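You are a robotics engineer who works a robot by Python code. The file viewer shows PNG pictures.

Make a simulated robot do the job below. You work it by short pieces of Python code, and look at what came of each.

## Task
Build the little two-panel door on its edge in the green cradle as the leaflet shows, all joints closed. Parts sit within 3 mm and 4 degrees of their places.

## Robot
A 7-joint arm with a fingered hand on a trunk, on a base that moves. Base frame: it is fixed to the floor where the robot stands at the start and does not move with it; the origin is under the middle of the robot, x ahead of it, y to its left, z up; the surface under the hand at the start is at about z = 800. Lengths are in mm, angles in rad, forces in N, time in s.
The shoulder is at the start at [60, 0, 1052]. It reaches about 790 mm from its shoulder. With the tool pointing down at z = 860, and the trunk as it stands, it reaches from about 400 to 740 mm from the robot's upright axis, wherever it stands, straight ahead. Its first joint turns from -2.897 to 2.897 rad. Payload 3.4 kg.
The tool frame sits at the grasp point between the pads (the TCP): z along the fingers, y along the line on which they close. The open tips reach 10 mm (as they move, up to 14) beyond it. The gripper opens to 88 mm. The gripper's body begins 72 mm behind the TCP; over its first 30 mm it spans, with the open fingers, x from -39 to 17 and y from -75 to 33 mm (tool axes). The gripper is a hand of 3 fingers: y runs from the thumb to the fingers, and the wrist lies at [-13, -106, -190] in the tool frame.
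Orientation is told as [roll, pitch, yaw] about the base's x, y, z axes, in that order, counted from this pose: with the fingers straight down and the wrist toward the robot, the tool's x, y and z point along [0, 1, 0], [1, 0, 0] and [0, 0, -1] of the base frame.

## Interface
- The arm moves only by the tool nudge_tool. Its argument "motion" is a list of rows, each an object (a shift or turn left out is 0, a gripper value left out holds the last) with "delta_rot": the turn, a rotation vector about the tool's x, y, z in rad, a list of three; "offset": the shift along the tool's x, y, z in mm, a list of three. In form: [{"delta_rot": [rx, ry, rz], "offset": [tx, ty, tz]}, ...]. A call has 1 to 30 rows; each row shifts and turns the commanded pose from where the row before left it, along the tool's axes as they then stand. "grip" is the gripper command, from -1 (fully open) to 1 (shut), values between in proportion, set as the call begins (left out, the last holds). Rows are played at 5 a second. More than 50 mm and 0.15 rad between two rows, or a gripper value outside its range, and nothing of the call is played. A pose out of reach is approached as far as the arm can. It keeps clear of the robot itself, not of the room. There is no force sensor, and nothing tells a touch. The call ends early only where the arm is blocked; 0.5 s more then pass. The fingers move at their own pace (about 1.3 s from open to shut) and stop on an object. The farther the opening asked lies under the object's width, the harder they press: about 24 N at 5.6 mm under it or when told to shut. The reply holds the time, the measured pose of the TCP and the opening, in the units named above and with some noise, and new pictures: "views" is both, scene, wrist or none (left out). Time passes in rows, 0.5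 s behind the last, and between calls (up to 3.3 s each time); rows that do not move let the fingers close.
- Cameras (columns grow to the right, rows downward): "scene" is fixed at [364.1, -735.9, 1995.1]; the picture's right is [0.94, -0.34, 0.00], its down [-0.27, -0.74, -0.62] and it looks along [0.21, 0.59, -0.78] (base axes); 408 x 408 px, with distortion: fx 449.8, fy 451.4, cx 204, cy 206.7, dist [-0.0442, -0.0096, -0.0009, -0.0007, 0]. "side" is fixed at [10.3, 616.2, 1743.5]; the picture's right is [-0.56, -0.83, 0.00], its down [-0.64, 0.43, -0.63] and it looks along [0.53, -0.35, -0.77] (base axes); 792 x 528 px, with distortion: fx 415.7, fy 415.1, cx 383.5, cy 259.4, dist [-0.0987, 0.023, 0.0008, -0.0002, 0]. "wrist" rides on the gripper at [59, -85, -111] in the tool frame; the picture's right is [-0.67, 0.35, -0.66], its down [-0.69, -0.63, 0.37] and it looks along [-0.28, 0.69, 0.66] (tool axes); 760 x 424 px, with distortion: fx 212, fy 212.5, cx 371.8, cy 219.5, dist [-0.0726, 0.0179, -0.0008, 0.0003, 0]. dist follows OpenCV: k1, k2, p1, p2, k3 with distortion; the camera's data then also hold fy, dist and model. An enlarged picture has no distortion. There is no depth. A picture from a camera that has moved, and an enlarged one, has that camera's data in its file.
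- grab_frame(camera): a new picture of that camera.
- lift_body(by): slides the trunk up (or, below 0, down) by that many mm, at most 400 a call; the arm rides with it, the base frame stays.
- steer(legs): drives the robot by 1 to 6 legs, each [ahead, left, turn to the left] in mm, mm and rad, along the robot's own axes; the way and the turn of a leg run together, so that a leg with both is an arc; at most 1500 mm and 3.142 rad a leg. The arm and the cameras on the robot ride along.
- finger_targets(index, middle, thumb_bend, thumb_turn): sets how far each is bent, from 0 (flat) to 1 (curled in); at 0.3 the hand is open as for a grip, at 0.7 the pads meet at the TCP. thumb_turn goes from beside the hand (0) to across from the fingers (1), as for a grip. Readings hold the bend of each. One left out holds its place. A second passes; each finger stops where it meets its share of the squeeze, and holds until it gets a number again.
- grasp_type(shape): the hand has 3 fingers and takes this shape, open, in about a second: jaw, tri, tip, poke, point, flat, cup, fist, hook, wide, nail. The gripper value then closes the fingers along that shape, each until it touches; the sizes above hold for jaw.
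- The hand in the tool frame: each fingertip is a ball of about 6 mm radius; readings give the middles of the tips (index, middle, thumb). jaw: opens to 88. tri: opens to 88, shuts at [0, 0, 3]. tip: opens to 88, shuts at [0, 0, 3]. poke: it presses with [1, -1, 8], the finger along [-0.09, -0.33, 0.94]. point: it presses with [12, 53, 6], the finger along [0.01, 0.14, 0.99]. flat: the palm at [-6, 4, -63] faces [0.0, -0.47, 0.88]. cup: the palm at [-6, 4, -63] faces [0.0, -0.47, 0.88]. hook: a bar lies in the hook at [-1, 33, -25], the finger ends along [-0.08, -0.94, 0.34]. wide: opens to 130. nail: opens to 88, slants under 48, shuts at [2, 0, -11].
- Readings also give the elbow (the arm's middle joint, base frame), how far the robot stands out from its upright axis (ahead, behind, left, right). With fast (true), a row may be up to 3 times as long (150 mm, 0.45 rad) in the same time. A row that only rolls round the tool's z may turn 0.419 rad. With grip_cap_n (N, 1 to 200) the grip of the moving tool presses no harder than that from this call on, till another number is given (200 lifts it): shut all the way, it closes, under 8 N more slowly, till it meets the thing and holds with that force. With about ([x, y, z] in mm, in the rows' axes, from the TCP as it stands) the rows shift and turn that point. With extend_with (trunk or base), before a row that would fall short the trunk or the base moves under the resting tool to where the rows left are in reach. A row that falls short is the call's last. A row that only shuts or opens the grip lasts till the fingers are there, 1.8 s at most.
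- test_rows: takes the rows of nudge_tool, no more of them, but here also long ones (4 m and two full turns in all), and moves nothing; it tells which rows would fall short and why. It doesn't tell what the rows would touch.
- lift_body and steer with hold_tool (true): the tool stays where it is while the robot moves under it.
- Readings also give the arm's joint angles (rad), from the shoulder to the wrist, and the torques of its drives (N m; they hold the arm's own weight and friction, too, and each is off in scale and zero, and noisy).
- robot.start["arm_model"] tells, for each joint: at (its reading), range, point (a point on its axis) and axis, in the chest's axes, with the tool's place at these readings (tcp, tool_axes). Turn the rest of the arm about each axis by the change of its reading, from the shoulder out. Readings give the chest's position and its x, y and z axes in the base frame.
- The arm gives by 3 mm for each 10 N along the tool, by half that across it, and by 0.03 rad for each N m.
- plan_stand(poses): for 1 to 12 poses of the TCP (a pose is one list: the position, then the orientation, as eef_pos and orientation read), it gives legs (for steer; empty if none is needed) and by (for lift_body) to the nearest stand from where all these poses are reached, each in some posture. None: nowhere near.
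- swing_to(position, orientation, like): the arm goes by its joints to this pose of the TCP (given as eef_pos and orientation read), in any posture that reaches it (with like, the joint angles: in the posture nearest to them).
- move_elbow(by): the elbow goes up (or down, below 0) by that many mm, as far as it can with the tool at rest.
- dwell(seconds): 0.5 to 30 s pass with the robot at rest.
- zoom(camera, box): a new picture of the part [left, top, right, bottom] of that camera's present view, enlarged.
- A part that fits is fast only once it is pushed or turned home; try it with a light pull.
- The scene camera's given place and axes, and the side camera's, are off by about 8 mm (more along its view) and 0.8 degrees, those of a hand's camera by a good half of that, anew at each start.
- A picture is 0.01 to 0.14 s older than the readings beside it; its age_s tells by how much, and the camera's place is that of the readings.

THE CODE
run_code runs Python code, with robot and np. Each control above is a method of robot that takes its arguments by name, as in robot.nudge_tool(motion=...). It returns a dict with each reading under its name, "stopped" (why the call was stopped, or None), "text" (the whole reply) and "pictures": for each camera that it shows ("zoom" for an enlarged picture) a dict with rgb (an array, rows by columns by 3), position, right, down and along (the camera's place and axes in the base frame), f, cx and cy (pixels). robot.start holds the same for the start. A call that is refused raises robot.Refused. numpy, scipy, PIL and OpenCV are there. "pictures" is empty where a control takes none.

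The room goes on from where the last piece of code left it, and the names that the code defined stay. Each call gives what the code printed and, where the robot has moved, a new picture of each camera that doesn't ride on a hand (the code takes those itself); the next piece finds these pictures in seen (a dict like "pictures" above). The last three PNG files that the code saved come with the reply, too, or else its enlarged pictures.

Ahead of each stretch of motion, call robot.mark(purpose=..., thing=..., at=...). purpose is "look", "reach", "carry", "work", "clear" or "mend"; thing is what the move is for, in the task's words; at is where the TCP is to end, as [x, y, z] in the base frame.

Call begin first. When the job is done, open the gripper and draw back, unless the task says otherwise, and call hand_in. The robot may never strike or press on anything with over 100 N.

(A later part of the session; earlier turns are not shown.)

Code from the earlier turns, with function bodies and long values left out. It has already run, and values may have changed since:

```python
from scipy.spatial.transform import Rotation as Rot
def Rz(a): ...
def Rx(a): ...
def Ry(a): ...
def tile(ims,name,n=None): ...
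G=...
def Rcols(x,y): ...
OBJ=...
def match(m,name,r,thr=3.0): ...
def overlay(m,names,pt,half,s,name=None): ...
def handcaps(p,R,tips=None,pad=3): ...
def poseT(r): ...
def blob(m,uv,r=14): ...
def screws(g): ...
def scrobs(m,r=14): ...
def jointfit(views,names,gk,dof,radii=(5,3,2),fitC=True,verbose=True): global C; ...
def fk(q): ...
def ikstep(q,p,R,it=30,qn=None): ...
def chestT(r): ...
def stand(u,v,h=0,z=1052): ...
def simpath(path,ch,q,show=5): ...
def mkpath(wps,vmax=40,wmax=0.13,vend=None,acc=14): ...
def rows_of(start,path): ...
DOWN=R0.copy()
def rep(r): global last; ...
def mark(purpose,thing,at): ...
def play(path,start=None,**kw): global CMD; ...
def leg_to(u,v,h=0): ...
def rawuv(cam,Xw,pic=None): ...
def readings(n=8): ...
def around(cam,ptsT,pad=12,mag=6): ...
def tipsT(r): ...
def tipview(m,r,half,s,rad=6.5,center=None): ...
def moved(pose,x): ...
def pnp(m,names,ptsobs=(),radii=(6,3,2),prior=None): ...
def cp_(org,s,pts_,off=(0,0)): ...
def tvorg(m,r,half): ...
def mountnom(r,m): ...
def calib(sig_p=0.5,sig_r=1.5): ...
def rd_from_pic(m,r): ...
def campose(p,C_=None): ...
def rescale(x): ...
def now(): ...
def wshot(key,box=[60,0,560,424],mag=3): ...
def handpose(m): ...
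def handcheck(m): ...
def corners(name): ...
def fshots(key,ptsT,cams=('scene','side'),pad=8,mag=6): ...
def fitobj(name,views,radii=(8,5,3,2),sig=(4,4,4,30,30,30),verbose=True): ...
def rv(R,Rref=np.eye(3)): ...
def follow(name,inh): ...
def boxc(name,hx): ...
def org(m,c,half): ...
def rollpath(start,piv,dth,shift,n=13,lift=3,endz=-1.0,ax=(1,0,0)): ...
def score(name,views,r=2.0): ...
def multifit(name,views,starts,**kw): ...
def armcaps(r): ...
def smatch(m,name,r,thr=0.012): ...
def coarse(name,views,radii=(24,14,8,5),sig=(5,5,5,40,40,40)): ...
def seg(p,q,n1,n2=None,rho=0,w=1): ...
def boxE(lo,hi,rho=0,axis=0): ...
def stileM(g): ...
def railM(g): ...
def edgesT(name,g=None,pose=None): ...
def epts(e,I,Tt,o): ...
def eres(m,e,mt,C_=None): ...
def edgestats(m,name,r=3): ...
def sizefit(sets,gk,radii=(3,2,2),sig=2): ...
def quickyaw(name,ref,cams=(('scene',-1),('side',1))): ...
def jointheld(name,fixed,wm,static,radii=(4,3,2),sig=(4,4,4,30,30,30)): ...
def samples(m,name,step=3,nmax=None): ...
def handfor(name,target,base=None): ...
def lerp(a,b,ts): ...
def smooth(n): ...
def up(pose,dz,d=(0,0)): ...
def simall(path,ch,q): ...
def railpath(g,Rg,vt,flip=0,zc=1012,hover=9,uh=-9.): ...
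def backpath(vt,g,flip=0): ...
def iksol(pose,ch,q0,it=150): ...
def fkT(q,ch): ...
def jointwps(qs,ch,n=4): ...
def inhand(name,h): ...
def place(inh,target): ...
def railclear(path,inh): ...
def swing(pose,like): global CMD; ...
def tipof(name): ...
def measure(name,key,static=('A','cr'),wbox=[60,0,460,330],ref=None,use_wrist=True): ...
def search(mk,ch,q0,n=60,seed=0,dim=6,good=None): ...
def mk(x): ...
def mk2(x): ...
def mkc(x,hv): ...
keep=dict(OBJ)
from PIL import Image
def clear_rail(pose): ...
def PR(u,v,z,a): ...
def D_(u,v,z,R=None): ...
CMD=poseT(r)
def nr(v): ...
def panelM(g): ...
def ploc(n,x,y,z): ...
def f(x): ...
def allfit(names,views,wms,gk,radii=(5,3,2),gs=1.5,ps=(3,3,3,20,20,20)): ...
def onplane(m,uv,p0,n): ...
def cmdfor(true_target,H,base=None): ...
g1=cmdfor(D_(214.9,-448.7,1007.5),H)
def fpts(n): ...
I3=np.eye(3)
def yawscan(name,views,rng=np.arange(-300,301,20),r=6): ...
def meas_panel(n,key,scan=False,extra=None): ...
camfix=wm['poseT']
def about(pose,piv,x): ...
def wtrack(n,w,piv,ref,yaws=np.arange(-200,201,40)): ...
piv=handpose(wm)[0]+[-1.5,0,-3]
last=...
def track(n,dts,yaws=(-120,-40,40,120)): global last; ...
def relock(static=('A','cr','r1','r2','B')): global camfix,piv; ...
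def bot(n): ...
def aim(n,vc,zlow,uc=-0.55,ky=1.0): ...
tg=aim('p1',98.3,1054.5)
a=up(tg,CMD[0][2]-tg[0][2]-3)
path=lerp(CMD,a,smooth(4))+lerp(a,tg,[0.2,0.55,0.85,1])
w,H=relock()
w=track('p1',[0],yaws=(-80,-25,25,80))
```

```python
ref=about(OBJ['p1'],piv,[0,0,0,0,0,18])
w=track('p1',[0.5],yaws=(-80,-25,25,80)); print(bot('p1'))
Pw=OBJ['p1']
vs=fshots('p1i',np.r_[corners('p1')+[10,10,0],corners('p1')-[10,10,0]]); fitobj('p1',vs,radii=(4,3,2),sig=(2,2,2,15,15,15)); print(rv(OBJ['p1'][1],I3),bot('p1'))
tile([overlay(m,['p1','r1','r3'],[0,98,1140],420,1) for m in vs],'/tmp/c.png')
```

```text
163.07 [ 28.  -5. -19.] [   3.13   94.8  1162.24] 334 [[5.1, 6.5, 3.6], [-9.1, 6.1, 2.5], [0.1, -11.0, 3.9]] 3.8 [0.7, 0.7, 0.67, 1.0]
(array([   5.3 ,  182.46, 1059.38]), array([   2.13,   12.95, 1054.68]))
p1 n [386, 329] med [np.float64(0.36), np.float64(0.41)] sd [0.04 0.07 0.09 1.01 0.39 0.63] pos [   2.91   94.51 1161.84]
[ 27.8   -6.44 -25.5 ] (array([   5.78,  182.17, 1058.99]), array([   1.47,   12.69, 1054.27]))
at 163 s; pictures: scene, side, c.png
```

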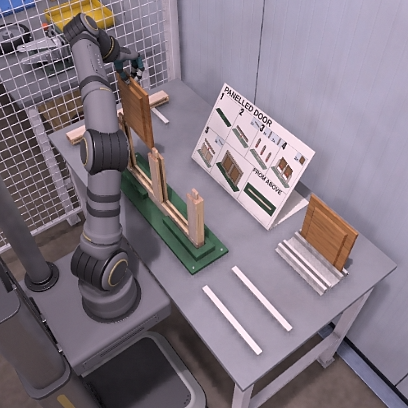

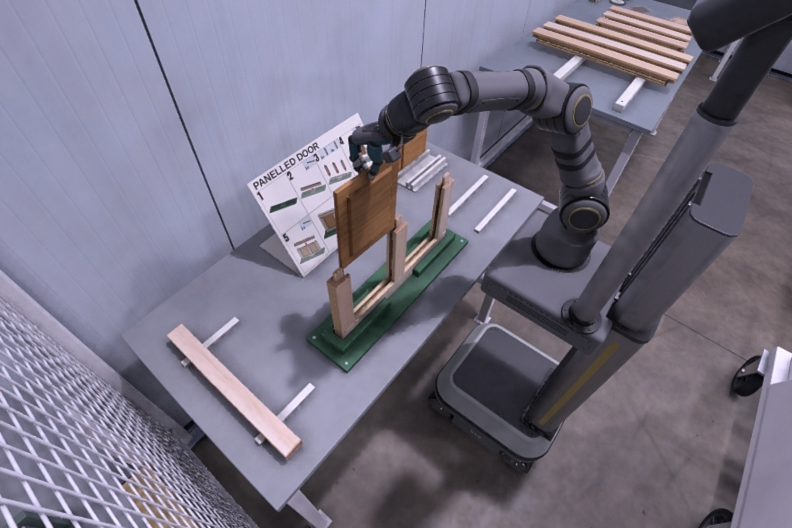

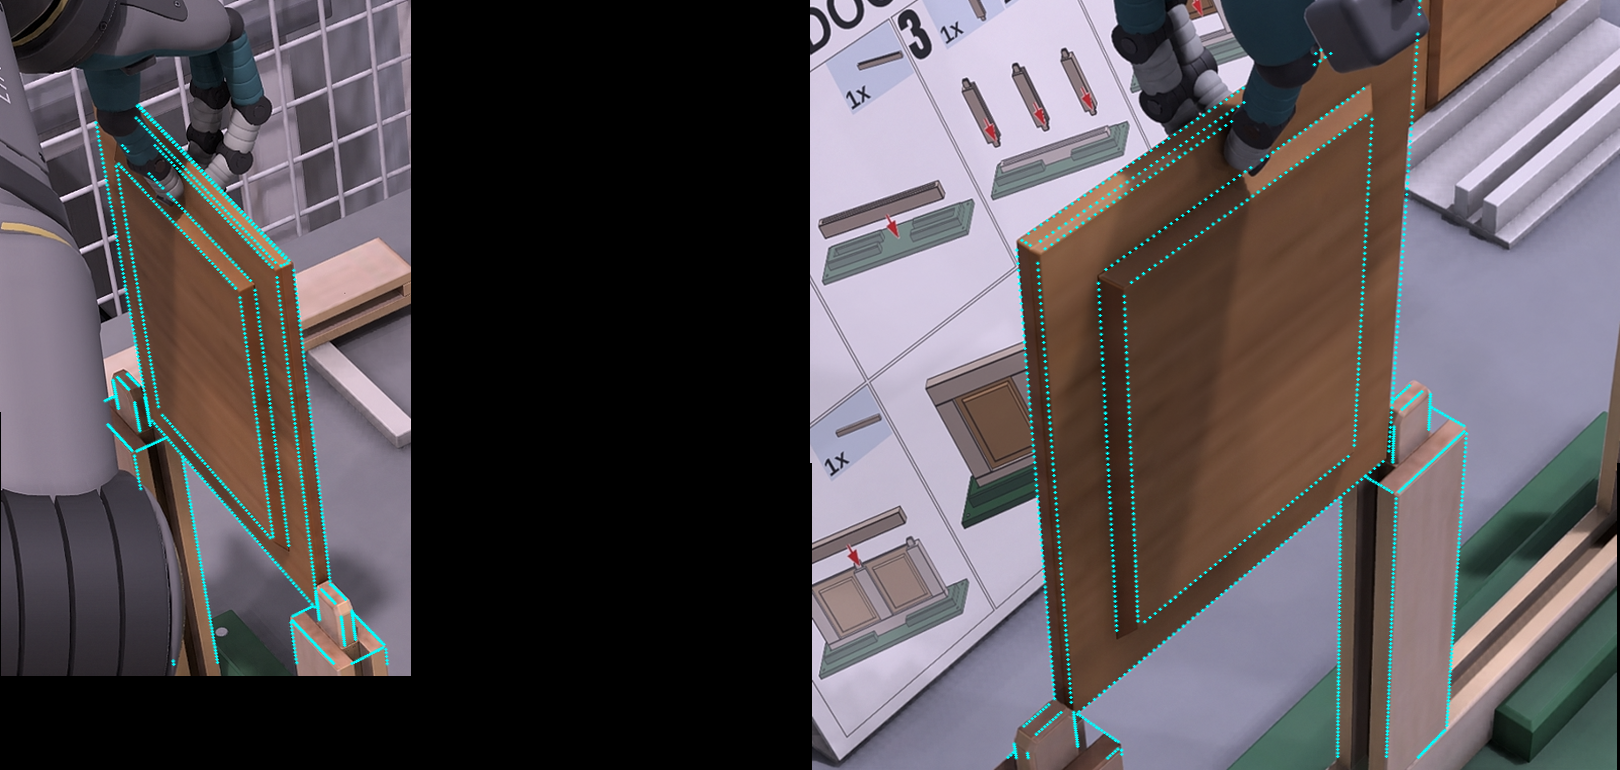

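```python
OBJ['p1']=((OBJ['p1'][0]+Pw[0])/2,Rot.from_rotvec((rv(OBJ['p1'][1],I3)+rv(Pw[1],I3))/2e3).as_matrix())
tg=aim('p1',98.5,1040)
a=up(tg,CMD[0][2]-tg[0][2]-1.0)
path=lerp(CMD,a,smooth(3))+lerp(a,tg,[0.2,0.55,1])
mark('carry','near panel',tg[0])
OBJ['p1']=(OBJ['p1'][0]+tg[0]-CMD[0],Rz(0.022)@OBJ['p1'][1])
r=play(path)
ref=OBJ['p1']; w,H=relock()
w=track('p1',[0],yaws=(-60,0,60)); print(bot('p1'))
vs=fshots('p1i',np.r_[corners('p1')+[10,10,0],corners('p1')-[10,10,0]]); fitobj('p1',vs,radii=(4,3,2),sig=(2,2,2,15,15,15)); print(rv(OBJ['p1'][1],I3),bot('p1'))
Image.fromarray(overlay(w,[],[0,98,1160],330,2)).save('/tmp/a.png')
```

```text
bottom [   5.54  182.31 1059.19] [   1.8    12.82 1054.47] yaw -22 shift [ -4.12   0.94 -14.47]
t 164.8 stopped None | T pos [   0.34   96.59 1243.3 ] | width 3.8 bend [0.7, 0.7, 0.67, 1.0] | q [-0.36  0.38  0.96  1.19 -0.94  1.46  1.18] | tq [  0.36 -10.76   1.86  -6.47  -0.69  -0.51   0.1 ]
   tips [[5.1, 6.5, 3.6], [-9.1, 6.1, 2.5], [0.1, -11.0, 3.9]] base [-375.93 -270.15] 0.003 chest z 1115.3
   rows 6 miss [-2.94  0.4  -1.4 ] mrad [-6.7  -1.11  2.3 ]
pnp n 1089 med 0.3 sd [0.22 0.2  0.2  0.36 0.45 0.28]
hand by picture [   1.47   95.36 1244.06] minus reading [-0.09  0.62  0.94] [-0.23  0.92  0.62]
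164.75 [25. -2.  2.] [  -1.01   95.51 1147.23] 314 [[5.1, 6.5, 3.6], [-9.1, 6.1, 2.5], [0.1, -11.0, 3.9]] 3.8 [0.7, 0.7, 0.67, 1.0]
(array([  -0.96,  182.91, 1044.13]), array([  -0.69,   13.36, 1039.9 ]))
p1 n [380, 353] med [np.float64(0.46), np.float64(0.47)] sd [0.05 0.07 0.09 1.08 0.42 0.63] pos [  -1.13   95.1  1147.17]
[25.59 -3.34 -5.35] (array([  -0.32,  182.56, 1044.13]), array([  -1.22,   13.02, 1039.79]))
at 165 s; pictures: scene, side, a.png
```

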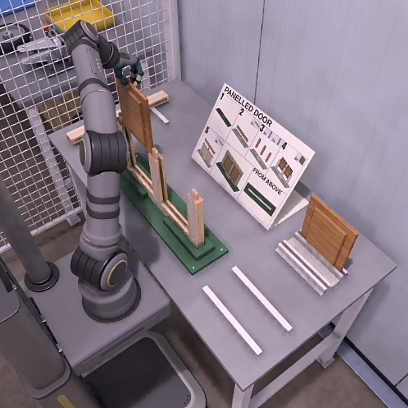

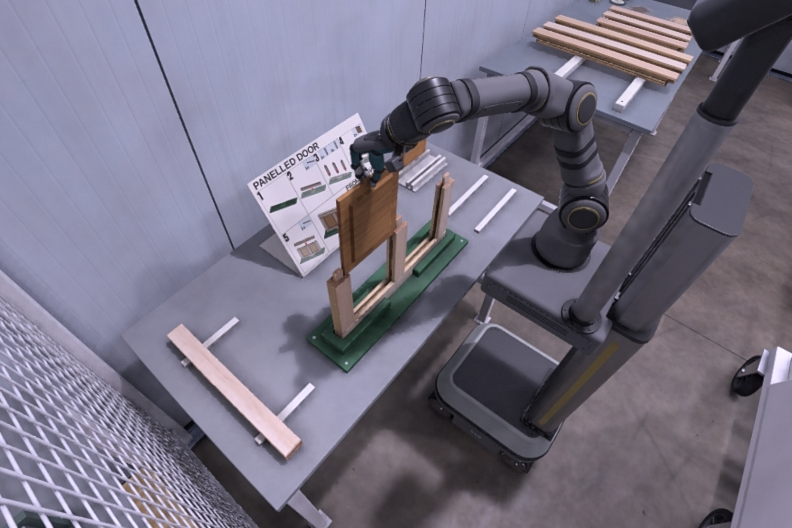

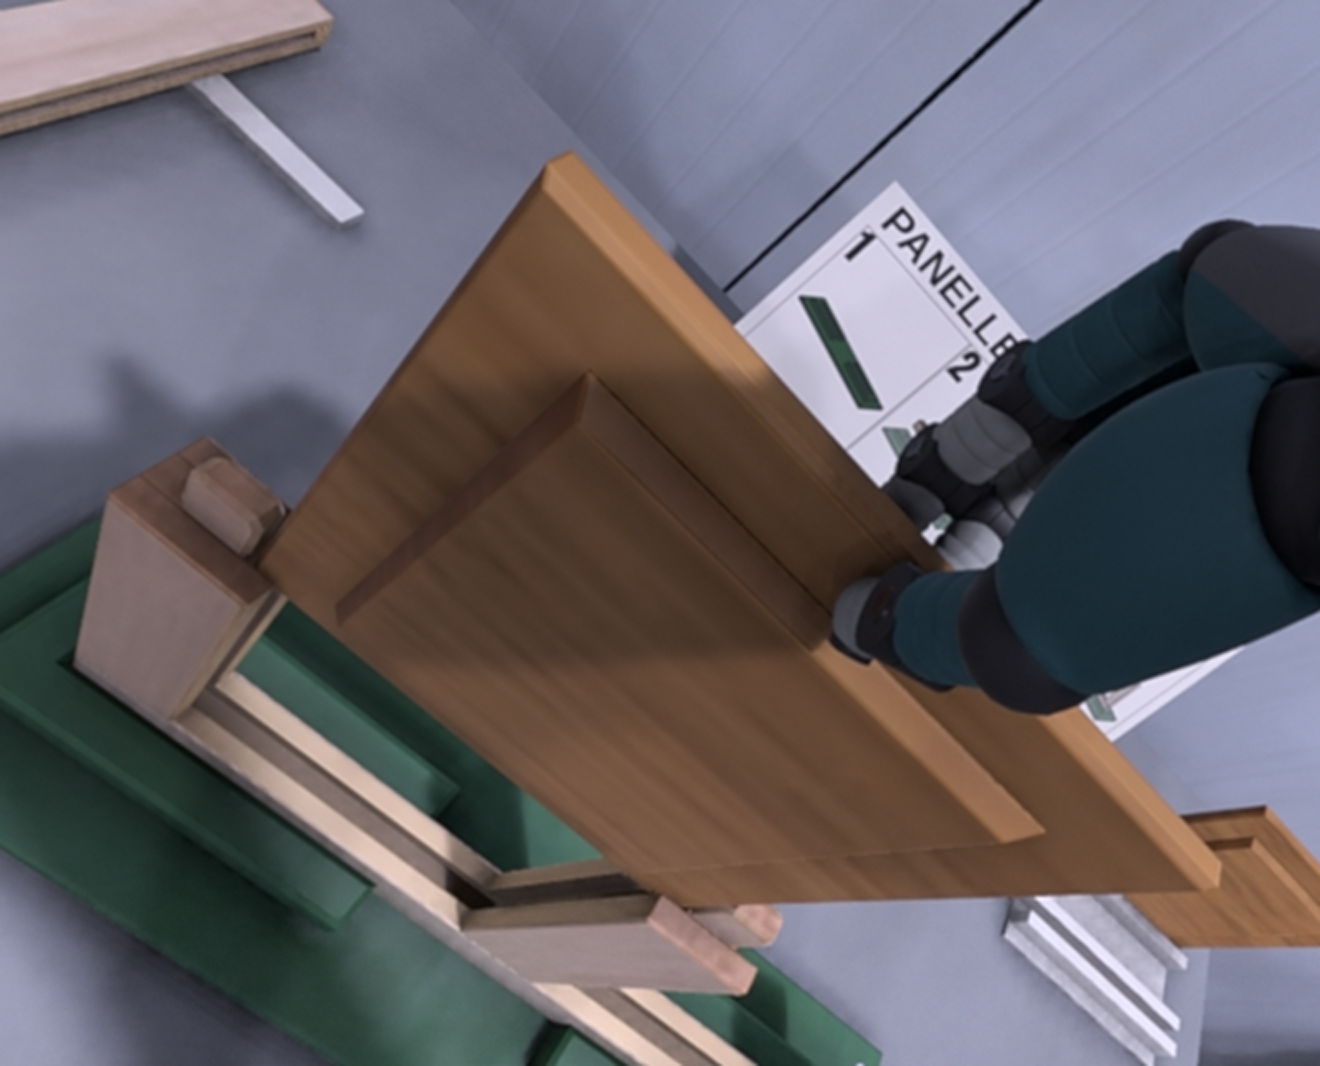

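```python
dz=-(1042.0-851.3)
mid=(CMD[0]+[0.4,4.0,-70],Rx(-0.016)@CMD[1]); tg=(CMD[0]+[0.0,5.0,dz],Rx(-0.022)@CMD[1])
path=mkpath([CMD,mid,up(tg,22),tg],vmax=24,acc=6,vend=2.5)
Q,e,EL=simall(path,chestT(last),last['joint angles']); print(len(path),e,Q[-1])
mark('carry','near panel',tg[0])
r=play(path)
OBJ['p1']=(np.array([-0.55,98.4,851.3+G['ph']/2]),I3)
vs=fshots('p1j',np.r_[corners('p1')+[10,30,20],corners('p1')-[10,30,20]]); fitobj('p1',vs,radii=(6,4,3,2),sig=(2,2,2,15,15,15)); print(rv(OBJ['p1'][1],I3),bot('p1'))
tile([overlay(m,['p1','r1','r3'],[0,98,960],420,1) for m in vs],'/tmp/c.png')
```

```text
12 0.005744124140514487 [-0.44  0.45  0.75  1.68 -1.1   1.05  1.59]
t 167.7 stopped None | T pos [   2.37  100.58 1054.  ] | width 4.8 bend [0.7, 0.7, 0.66, 1.0] | q [-0.36  0.47  0.85  1.7  -1.14  1.08  1.61] | tq [ -0.37 -10.56   2.14  -6.52  -0.82  -0.03   0.11]
   tips [[4.9, 6.7, 3.1], [-9.1, 6.1, 2.5], [-0.3, -11.2, 1.9]] base [-375.93 -270.15] 0.003 chest z 1114.1
   rows 12 miss [-0.91 -0.62 -0.  ] mrad [ 1.37 -2.77 -0.23]
p1 n [190, 246] med [np.float64(0.32), np.float64(0.39)] sd [0.09 0.14 0.22 1.64 0.65 1.15] pos [ -0.4   98.32 956.38]
[ 8.47  7.12 -4.82] (array([ -0.74, 184.01, 851.85]), array([ -1.56,  14.42, 850.42]))
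at 168 s; pictures: scene, side, c.png
```

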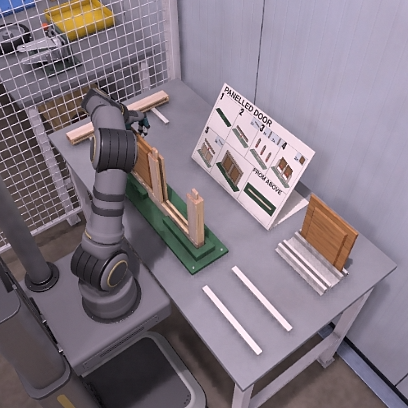

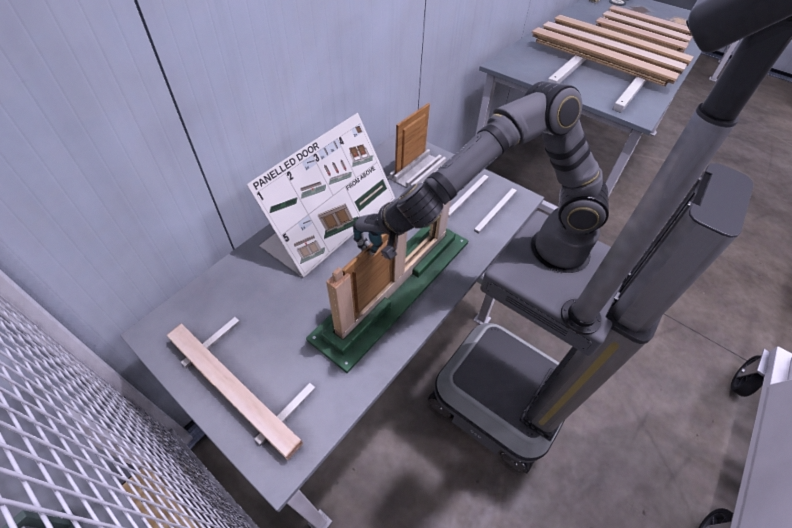

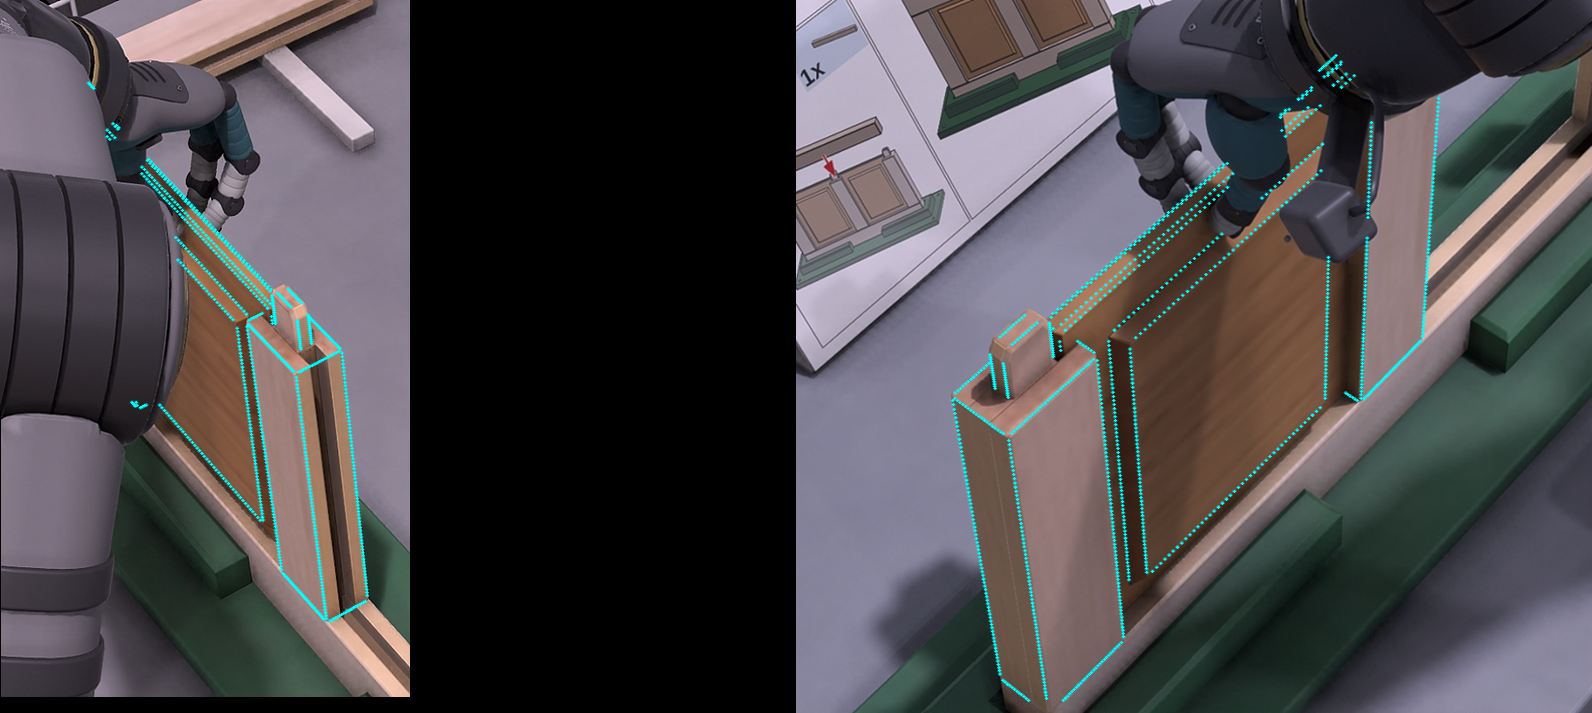

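```python
print(rv(CMD[1],DOWN))
tg=(CMD[0]+[-0.6,0.3,-3.0],Rx(-0.006)@CMD[1])
mark('work','near panel',tg[0])
r=play(lerp(CMD,tg,[0.5,1]))
vs=fshots('p1j',np.r_[corners('p1')+[10,30,20],corners('p1')-[10,30,20]]); fitobj('p1',vs,radii=(4,3,2),sig=(2,2,2,15,15,15)); print(rv(OBJ['p1'][1],I3),bot('p1'))
g2=(np.array([285.0,-450.4,1007.0]),g1[1])
W=[CMD,up(CMD,22),(np.array([45,55,1105.]),CMD[1]),(np.array([170,-200,1115.]),g2[1]),(np.array([275,-430,1075.]),g2[1]),up(g2,32),g2]
path=mkpath(W,vmax=48,acc=16)
Q,e,EL=simall(path,chestT(last),last['joint angles']); print(len(path),e,Q[-1],np.abs(np.diff(Q,axis=0)).max()); print([p[0].round().tolist() for p in path]); print(EL[:,2].min())
```

```text
[-21.31 -38.69  47.78]
t 168.5 stopped None | T pos [   1.33  100.58 1052.4 ] | width 4.5 bend [0.7, 0.7, 0.66, 1.0] | q [-0.36  0.47  0.85  1.69 -1.14  1.08  1.61] | tq [-0.24 -8.92  1.73 -5.44 -0.31  0.24  0.01]
   tips [[4.9, 6.7, 3.1], [-9.1, 6.1, 2.5], [-0.3, -11.2, 1.9]] base [-375.93 -270.15] 0.003 chest z 1114.2
   rows 2 miss [-1.35 -0.92  1.4 ] mrad [1.19 0.93 0.54]
p1 n [185, 239] med [np.float64(0.3), np.float64(0.38)] sd [0.09 0.14 0.21 1.6  0.63 1.15] pos [ -0.73  97.77 954.82]
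[-1.85  2.21 -6.55] (array([ -0.41, 182.37, 849.41]), array([ -1.52,  12.77, 849.72]))
18 0.0021463130361763496 [ 0.69  0.99  0.69  0.95 -0.46  0.72 -0.2 ] 0.18271514199969996
[[3.0, 101.0, 1064.0], [11.0, 93.0, 1088.0], [39.0, 63.0, 1103.0], [65.0, 24.0, 1108.0], [88.0, -18.0, 1111.0], [108.0, -61.0, 1113.0], [128.0, -104.0, 1114.0], [147.0, -148.0, 1115.0], [166.0, -192.0, 1115.0], [186.0, -235.0, 1114.0], [206.0, -278.0, 1111.0], [225.0, -321.0, 1106.0], [245.0, -364.0, 1098.0], [264.0, -406.0, 1086.0], [280.0, -439.0, 1066.0], [285.0, -450.0, 1037.0], [285.0, -450.0, 1017.0], [285.0, -450.0, 1007.0]]
1234.2218879429336
at 168 s; pictures: scene, side, 889_zoom.png, 890_zoom.png, 891_zoom.png
```

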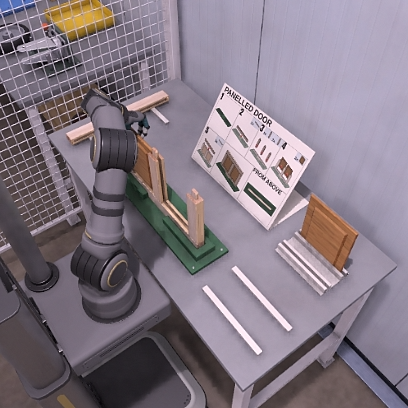

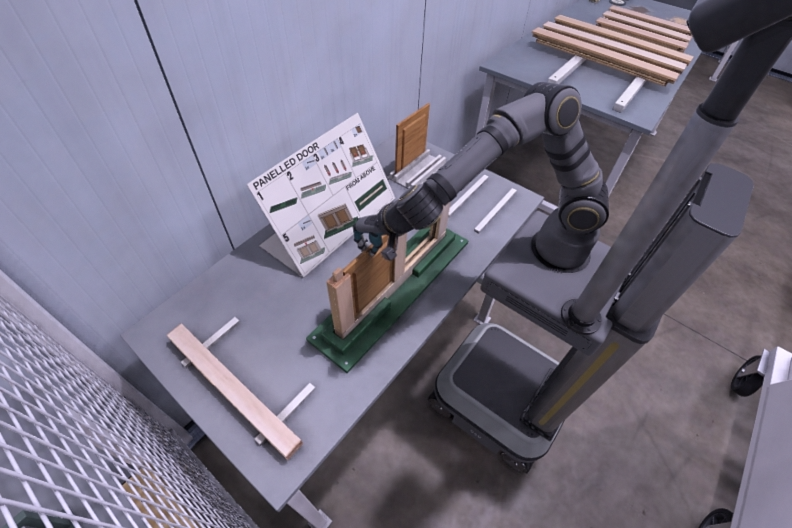

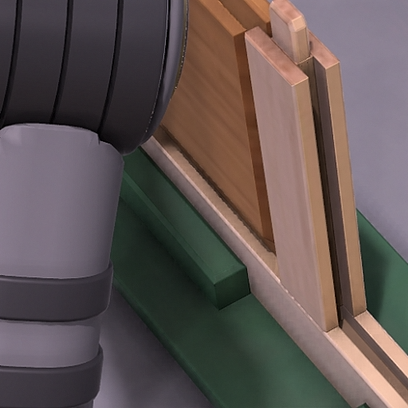

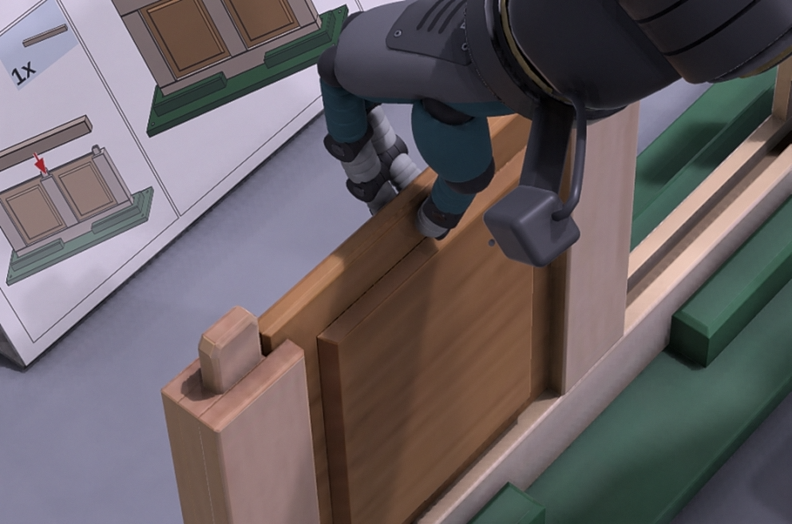

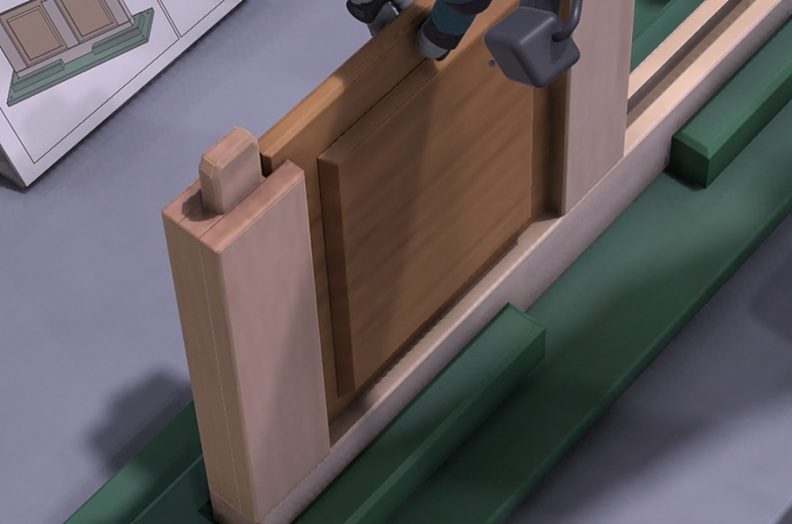

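```python
mark('clear','near panel',path[1][0])
r=play([CMD],grip=0.4,grip_cap_n=200) if False else None
mark('reach','far panel',g2[0])
r=play([CMD,CMD]+path,grip=0.4)
wm=wshot('p2g',[150,100,480,400],4)
vs=fshots('p2g',corners('p2')); fitobj('p2',vs,radii=(3,2),sig=(2,2,2,15,15,15)); print(rv(OBJ['p2'][1],I3))
Image.fromarray(overlay(wm,['p2'],[284,-450,1000],500,1)).save('/tmp/a.png')
```

```text
t 174.8 stopped None | T pos [ 283.78 -450.77 1006.3 ] | width 24.4 bend [0.58, 0.58, 0.59, 1.0] | q [ 0.71  0.99  0.7   0.97 -0.46  0.71 -0.2 ] | tq [ -0.22 -14.74   2.65  -4.86   0.03  -0.57   0.08]
   tips [[4.6, 19.2, 3.7], [-9.9, 19.6, 2.9], [-0.6, -20.0, 4.0]] base [-375.93 -270.15] 0.003 chest z 1114.5
   rows 20 miss [-1.22 -0.37 -0.7 ] mrad [-2.78 -3.79  2.22]
p2 n [350, 343] med [np.float64(0.38), np.float64(0.44)] sd [0.07 0.06 0.12 0.99 0.65 0.86] pos [ 284.41 -449.59  912.98]
[-0.07  1.12  2.74]
at 175 s; pictures: scene, side, a.png
```

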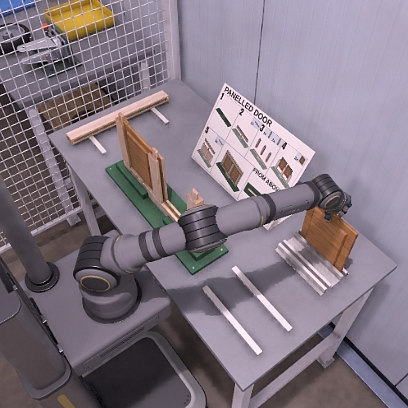

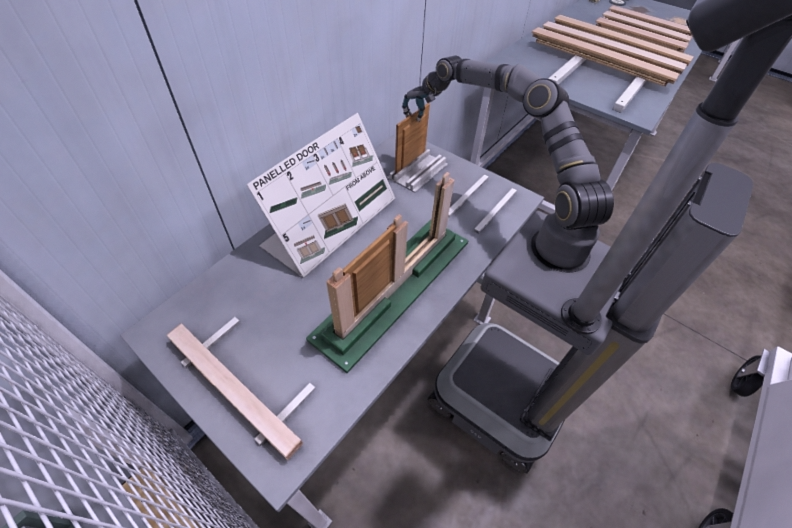

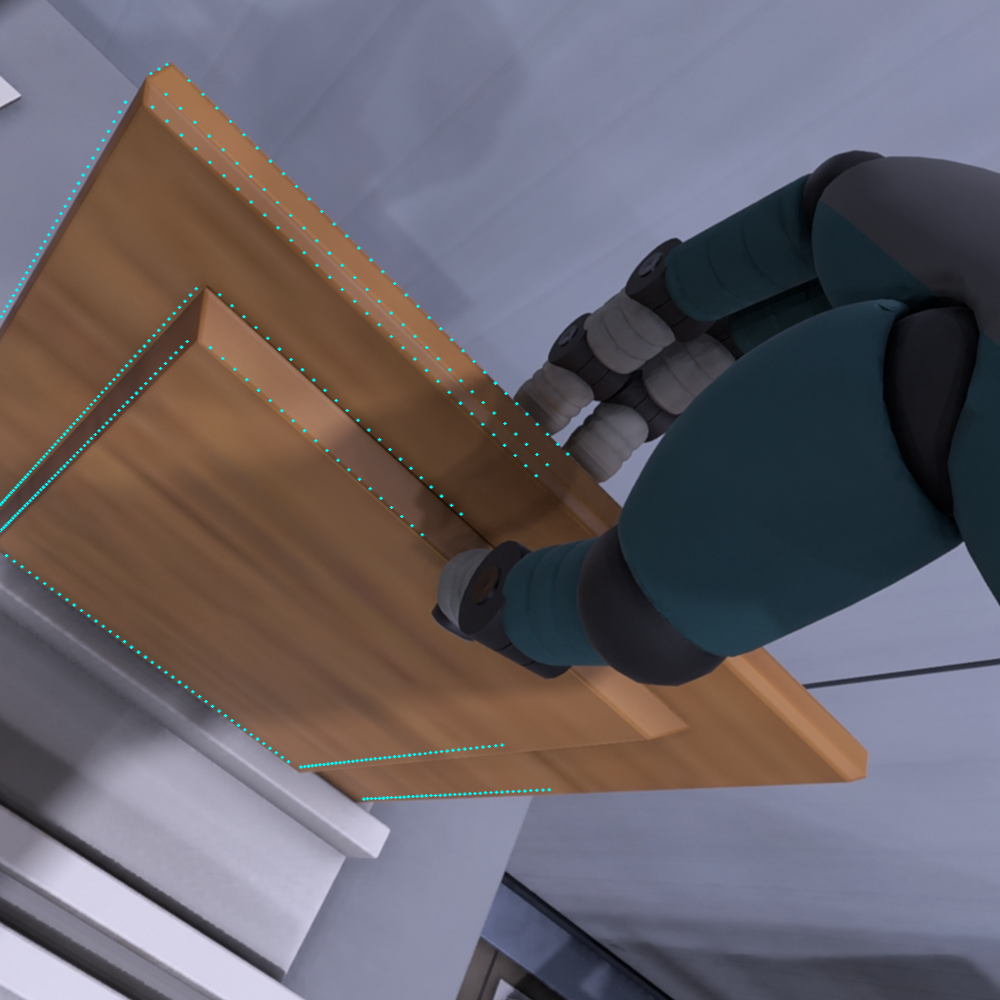

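```python
P1=OBJ['p1']
pnp(wm,['p2'],radii=(6,4,3,2)); H=handcheck(wm); print('true-cmd',H[0]-CMD[0],rv(H[1],DOWN)); print('inhand',inhand('p2',H)[0])
Image.fromarray(overlay(wm,['p2'],[284,-450,1000],500,1)).save('/tmp/a.png')
vs1=fshots('chk',np.r_[corners('p1'),corners('r1'),corners('r2'),corners('A')],mag=5)
for n in ['p1','r1','r3','r2','A']:
    fitobj(n,vs1,radii=(3,2),sig=(1,1,1,8,8,8)); print('    ',rv(OBJ[n][1],keep[n][1]))
```

```text
pnp n 346 med 0.3 sd [0.18 0.13 0.12 0.43 0.64 0.76]
hand by picture [ 284.78 -450.66 1006.82] minus reading [ 0.56  0.93 -0.7 ] [ 1.58 -0.81  0.63]
true-cmd [-0.22 -0.26 -0.18] [-1.89 -3.83  4.88]
inhand [ 1.25 -0.72 93.83]
p1 n [280, 326] med [np.float64(0.23), np.float64(0.35)] sd [0.11 0.13 0.24 1.9  0.61 1.25] pos [ -1.01  98.45 955.54]
     [-0.36  2.79 -4.84]
r1 n [214, 243] med [np.float64(0.37), np.float64(0.27)] sd [0.08 0.09 0.16 0.89 0.7  4.31] pos [ -0.66 197.34 956.19]
     [-0.07 -0.13 -1.53]
r3 n [251, 197] med [np.float64(0.32), np.float64(0.34)] sd [0.07 0.11 0.16 1.55 0.72 3.95] pos [ -0.61  -0.46 956.22]
     [-1.08  0.53  6.34]
r2 n [124, 253] med [np.float64(0.28), np.float64(0.41)] sd [0.11 0.23 0.16 2.65 1.12 4.44] pos [  -0.49 -197.22  956.42]
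     [ 2.3  -1.62 -9.05]
A n [75, 130] med [np.float64(0.22), np.float64(0.21)] sd [0.15 0.17 0.4  1.85 4.32 0.6 ] pos [ -0.56  -0.01 838.88]
     [-4.95 -2.27 -0.57]
at 175 s; pictures: a.png
```

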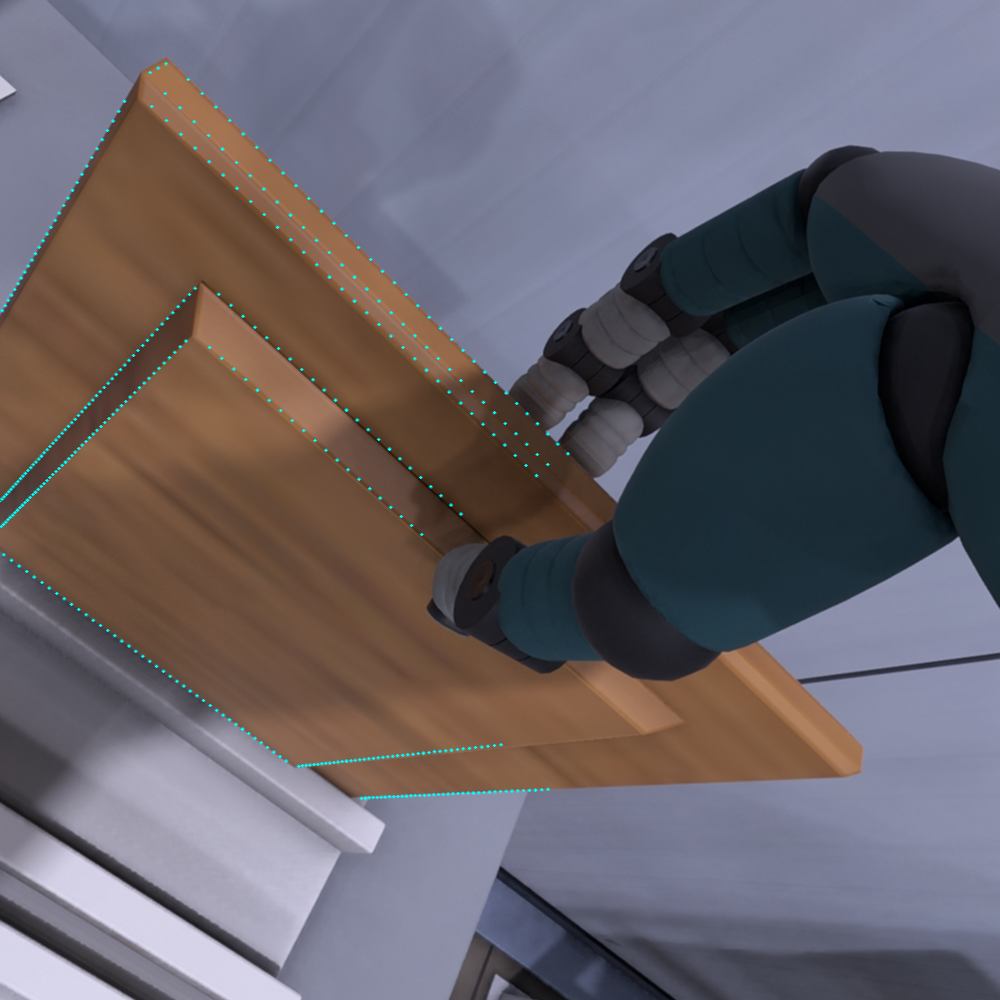

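```python
tg=(CMD[0]+[1.0,1.5,0.2],Rz(-0.002)@Ry(0.003)@CMD[1])
r=play([tg]*5,grip=1,grip_cap_n=7)
```

```text
t 176.5 stopped None | T pos [ 284.48 -448.79 1007.2 ] | width 1.4 bend [0.67, 0.68, 0.69, 1.0] | q [ 0.7   0.99  0.7   0.97 -0.46  0.71 -0.2 ] | tq [  0.1  -14.37   2.75  -5.03   0.04  -0.47   0.02]
   tips [[5.3, 6.0, 4.0], [-8.9, 8.2, 2.5], [0.0, -8.9, 3.1]] base [-375.93 -270.15] 0.003 chest z 1114.5
   rows 5 miss [-1.52  0.11  0.  ] mrad [-0.78 -6.79  4.22]
at 176 s; pictures: scene, side
```

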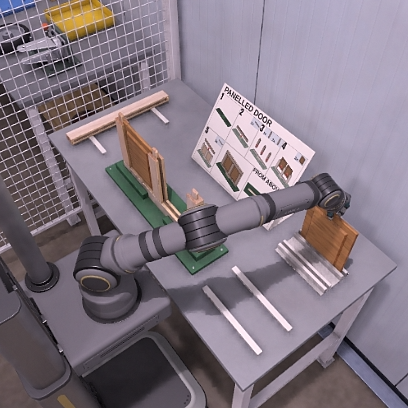

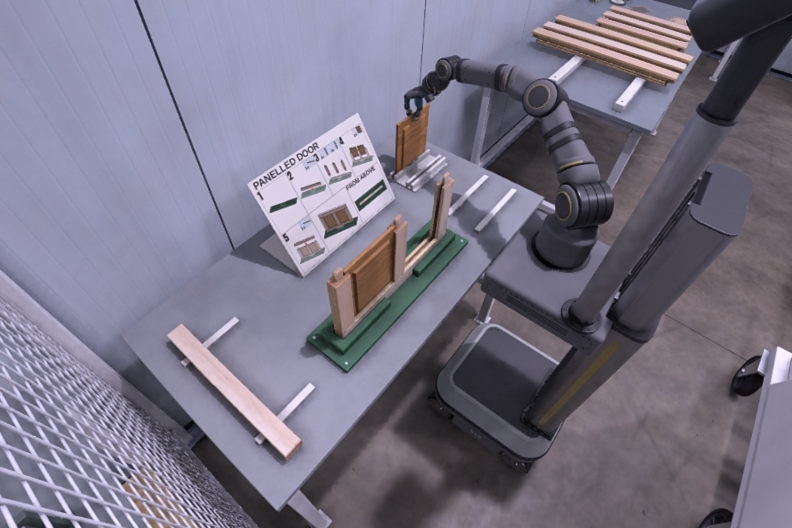

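```python
IH2=(np.array([-0.3,-1.2,93.9]),DOWN.T)
tg=(np.array([2.0,-98.3,1285.5]),Ry(-0.005)@CMD[1])
W=[up(CMD,12,(-0.2,0)),up(CMD,42,(-1,0)),(np.array([250,-432,1135.]),CMD[1]),(np.array([170,-345,1245.]),CMD[1]),(np.array([60,-185,1297.]),tg[1]),tg]
path=[up(CMD,4),W[0]]+mkpath(W,vmax=42,acc=8,vend=3)
Q,e,EL=simall(path,chestT(last),last['joint angles']); print(len(path),e,Q[-1],Q[:,3].min(),np.abs(np.diff(Q,axis=0)).max()); print([p[0].round().tolist() for p in path])
t=robot.test_rows(motion=rows_of(CMD,path))['text']; print(t)
if t.startswith('every row'):
    mark('carry','far panel',tg[0])
    r=play(path+[tg]*2)
    follow('p2',IH2); ref=OBJ['p2']
    w,H=relock(('A','cr','r1','r2','r3','p1'))
    w=track('p2',[0,0.5],yaws=(-120,-40,40,120)); print(bot('p2'))
    Image.fromarray(overlay(w,['p2','r2','r3'],[0,-98,1200],330,2)).save('/tmp/a.png')
```

```text
22 0.0017041443631191414 [ 0.8  -0.56  0.88  1.59  0.35  1.26  0.15] 0.8568118817850321 0.13603260459357033
[[286.0, -449.0, 1011.0], [286.0, -449.0, 1019.0], [286.0, -449.0, 1028.0], [285.0, -449.0, 1044.0], [282.0, -448.0, 1068.0], [271.0, -443.0, 1097.0], [253.0, -434.0, 1130.0], [234.0, -420.0, 1163.0], [215.0, -400.0, 1193.0], [195.0, -376.0, 1220.0], [174.0, -350.0, 1242.0], [151.0, -320.0, 1259.0], [129.0, -289.0, 1273.0], [107.0, -256.0, 1285.0], [85.0, -223.0, 1293.0], [65.0, -192.0, 1297.0], [47.0, -165.0, 1296.0], [32.0, -143.0, 1294.0], [20.0, -125.0, 1292.0], [11.0, -112.0, 1289.0], [5.0, -103.0, 1287.0], [2.0, -98.0, 1286.0]]
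every row is in reach
fingertips at the last pose, as now bent (base frame): [[580.0, 124.0, 1281.0], [585.0, 111.0, 1282.0], [567.0, 115.0, 1282.0]]
t 182.7 stopped None | T pos [   0.85  -98.25 1285.2 ] | width 0.2 bend [0.66, 0.68, 0.7, 1.0] | q [ 0.46 -0.4   0.75  1.6   0.07  1.22  0.33] | tq [ 0.19 -1.04 -2.62 -6.93 -0.22 -0.94  0.05]
   tips [[3.8, 6.9, 4.4], [-8.9, 8.2, 2.5], [-0.3, -10.2, 2.5]] base [-375.93 -270.15] 0.003 chest z 1112.0
   rows 24 miss [-1.15  0.05 -0.3 ] mrad [-0.79 -1.79  4.22]
pnp n 1504 med 0.29 sd [0.16 0.41 0.24 0.82 0.31 0.25]
hand by picture [   0.33  -98.48 1285.69] minus reading [1.59 1.23 1.23] [-2.45  0.19 -0.92]
182.66 [14. 21. 58.] [  -3.54  -98.25 1190.61] 298 [[3.8, 6.9, 4.4], [-8.9, 8.2, 2.5], [-0.3, -10.2, 2.5]] 0.2 [0.66, 0.68, 0.7, 1.0]
183.16 [15. 23. 60.] [  -3.44  -98.13 1190.38] 301 [[3.8, 6.9, 4.4], [-8.9, 8.2, 2.5], [-0.3, -10.2, 2.5]] 0.2 [0.66, 0.68, 0.7, 1.0]
(array([ -10.91,  -11.98, 1086.5 ]), array([  -0.8 , -181.26, 1083.83]))
at 183 s; pictures: scene, side, a.png
```

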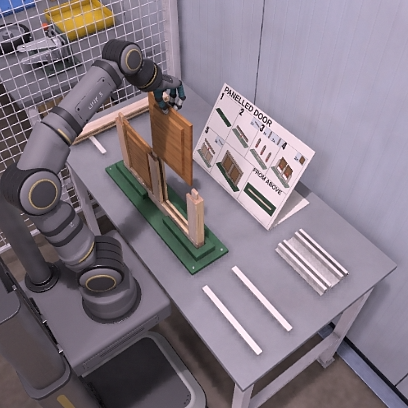

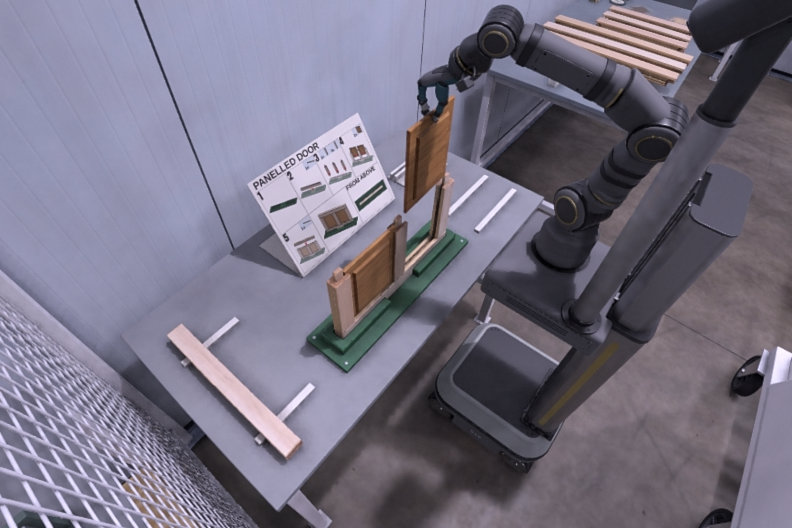

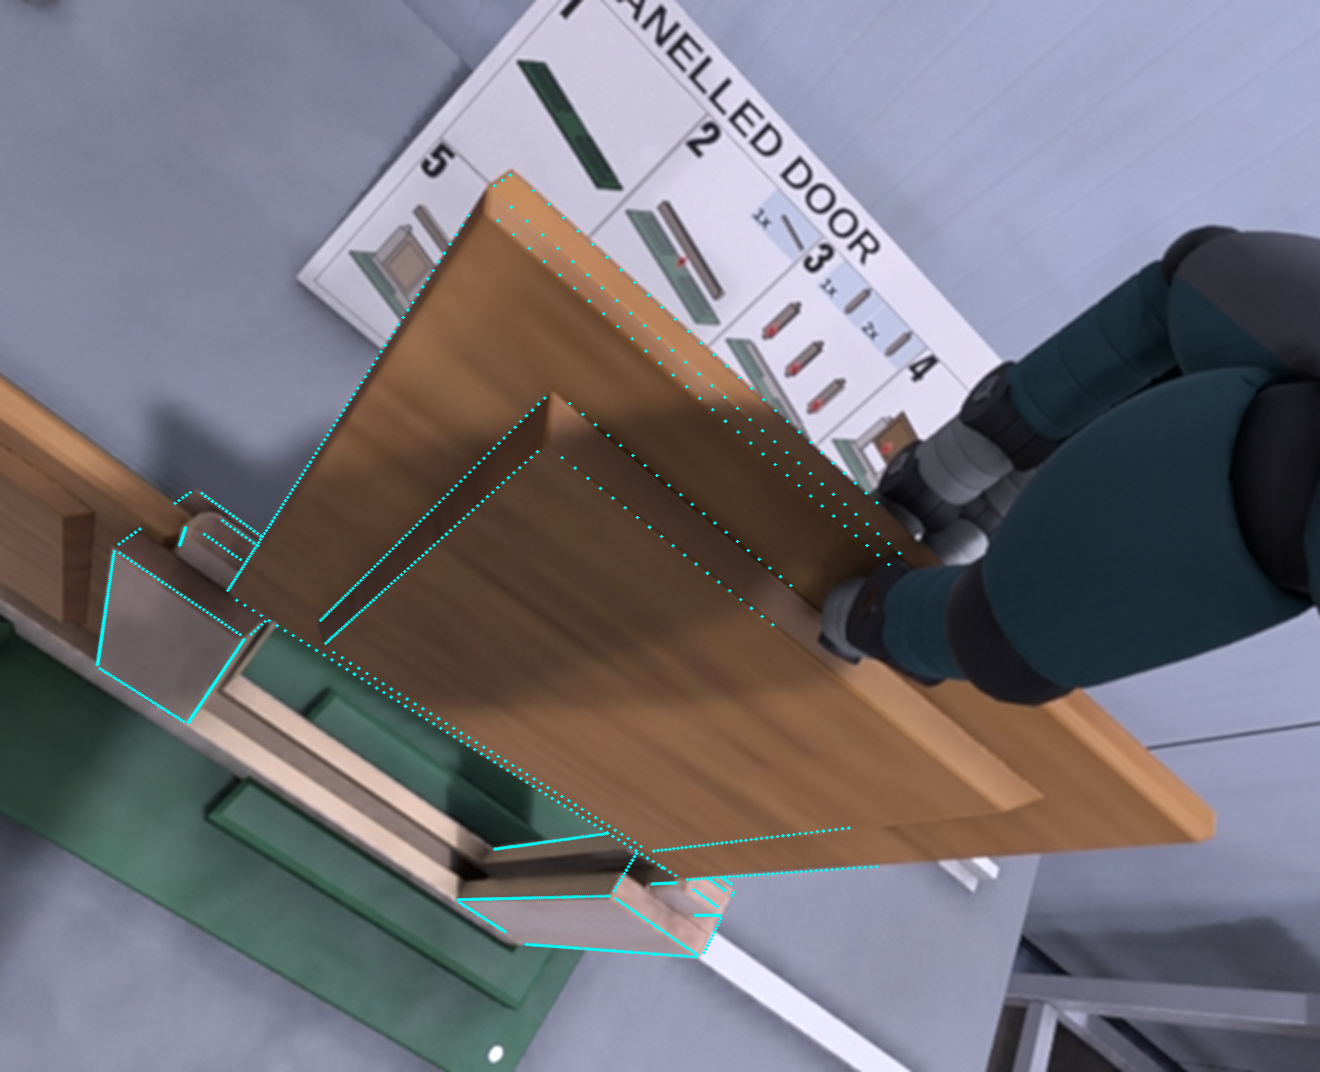

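```python
tg=aim('p2',-98.8,1054.5)
a=up(tg,CMD[0][2]-tg[0][2]-3)
path=lerp(CMD,a,smooth(4))+lerp(a,tg,[0.2,0.55,0.85,1])
mark('carry','far panel',tg[0])
OBJ['p2']=(OBJ['p2'][0]+tg[0]-CMD[0],Rz(-0.06)@OBJ['p2'][1])
r=play(path)
ST=('A','cr','r1','r2','r3','p1')
ref=OBJ['p2']; w,H=relock(ST)
w=track('p2',[0],yaws=(-80,-25,25,80)); print(bot('p2')); Pw=OBJ['p2']
vs=fshots('p2i',np.r_[corners('p2')+[10,10,0],corners('p2')-[10,10,0]]); fitobj('p2',vs,radii=(4,3,2),sig=(2,2,2,15,15,15)); print(rv(OBJ['p2'][1],I3),bot('p2'))
Image.fromarray(overlay(w,['p2','r2','r3'],[0,-98,1160],330,2)).save('/tmp/a.png')
```

```text
bottom [ -10.91  -11.98 1086.5 ] [  -0.8  -181.26 1083.83] yaw 60 shift [  5.13  -2.46 -29.33]
t 185.2 stopped None | T pos [   5.43 -101.08 1258.3 ] | width 0.2 bend [0.66, 0.68, 0.7, 1.0] | q [ 0.47 -0.43  0.78  1.7   0.05  1.14  0.4 ] | tq [-0.21 -1.76 -2.58 -6.8  -0.22 -0.94  0.08]
   tips [[3.8, 6.9, 4.4], [-8.9, 8.2, 2.5], [-0.3, -10.2, 2.5]] base [-375.93 -270.15] 0.003 chest z 1112.0
   rows 8 miss [-1.76 -0.24  2.13] mrad [-3.95 -2.56  4.86]
pnp n 1320 med 0.31 sd [0.17 0.33 0.27 0.74 0.34 0.28]
hand by picture [   6.48 -100.72 1258.06] minus reading [0.79 1.21 1.97] [-0.81  0.59 -0.53]
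185.15 [18. 19. -3.] [   2.42  -99.91 1163.38] 284 [[3.8, 6.9, 4.4], [-8.9, 8.2, 2.5], [-0.3, -10.2, 2.5]] 0.2 [0.66, 0.68, 0.7, 1.0]
(array([   0.75,  -13.17, 1059.73]), array([   0.15, -182.74, 1056.6 ]))
p2 n [387, 385] med [np.float64(0.56), np.float64(0.59)] sd [0.05 0.1  0.1  1.18 0.43 0.78] pos [   2.82 -100.45 1161.67]
[20.83 21.76  0.09] (array([   0.54,  -13.48, 1058.23]), array([   0.52, -183.04, 1054.7 ]))
at 185 s; pictures: scene, side, a.png
```

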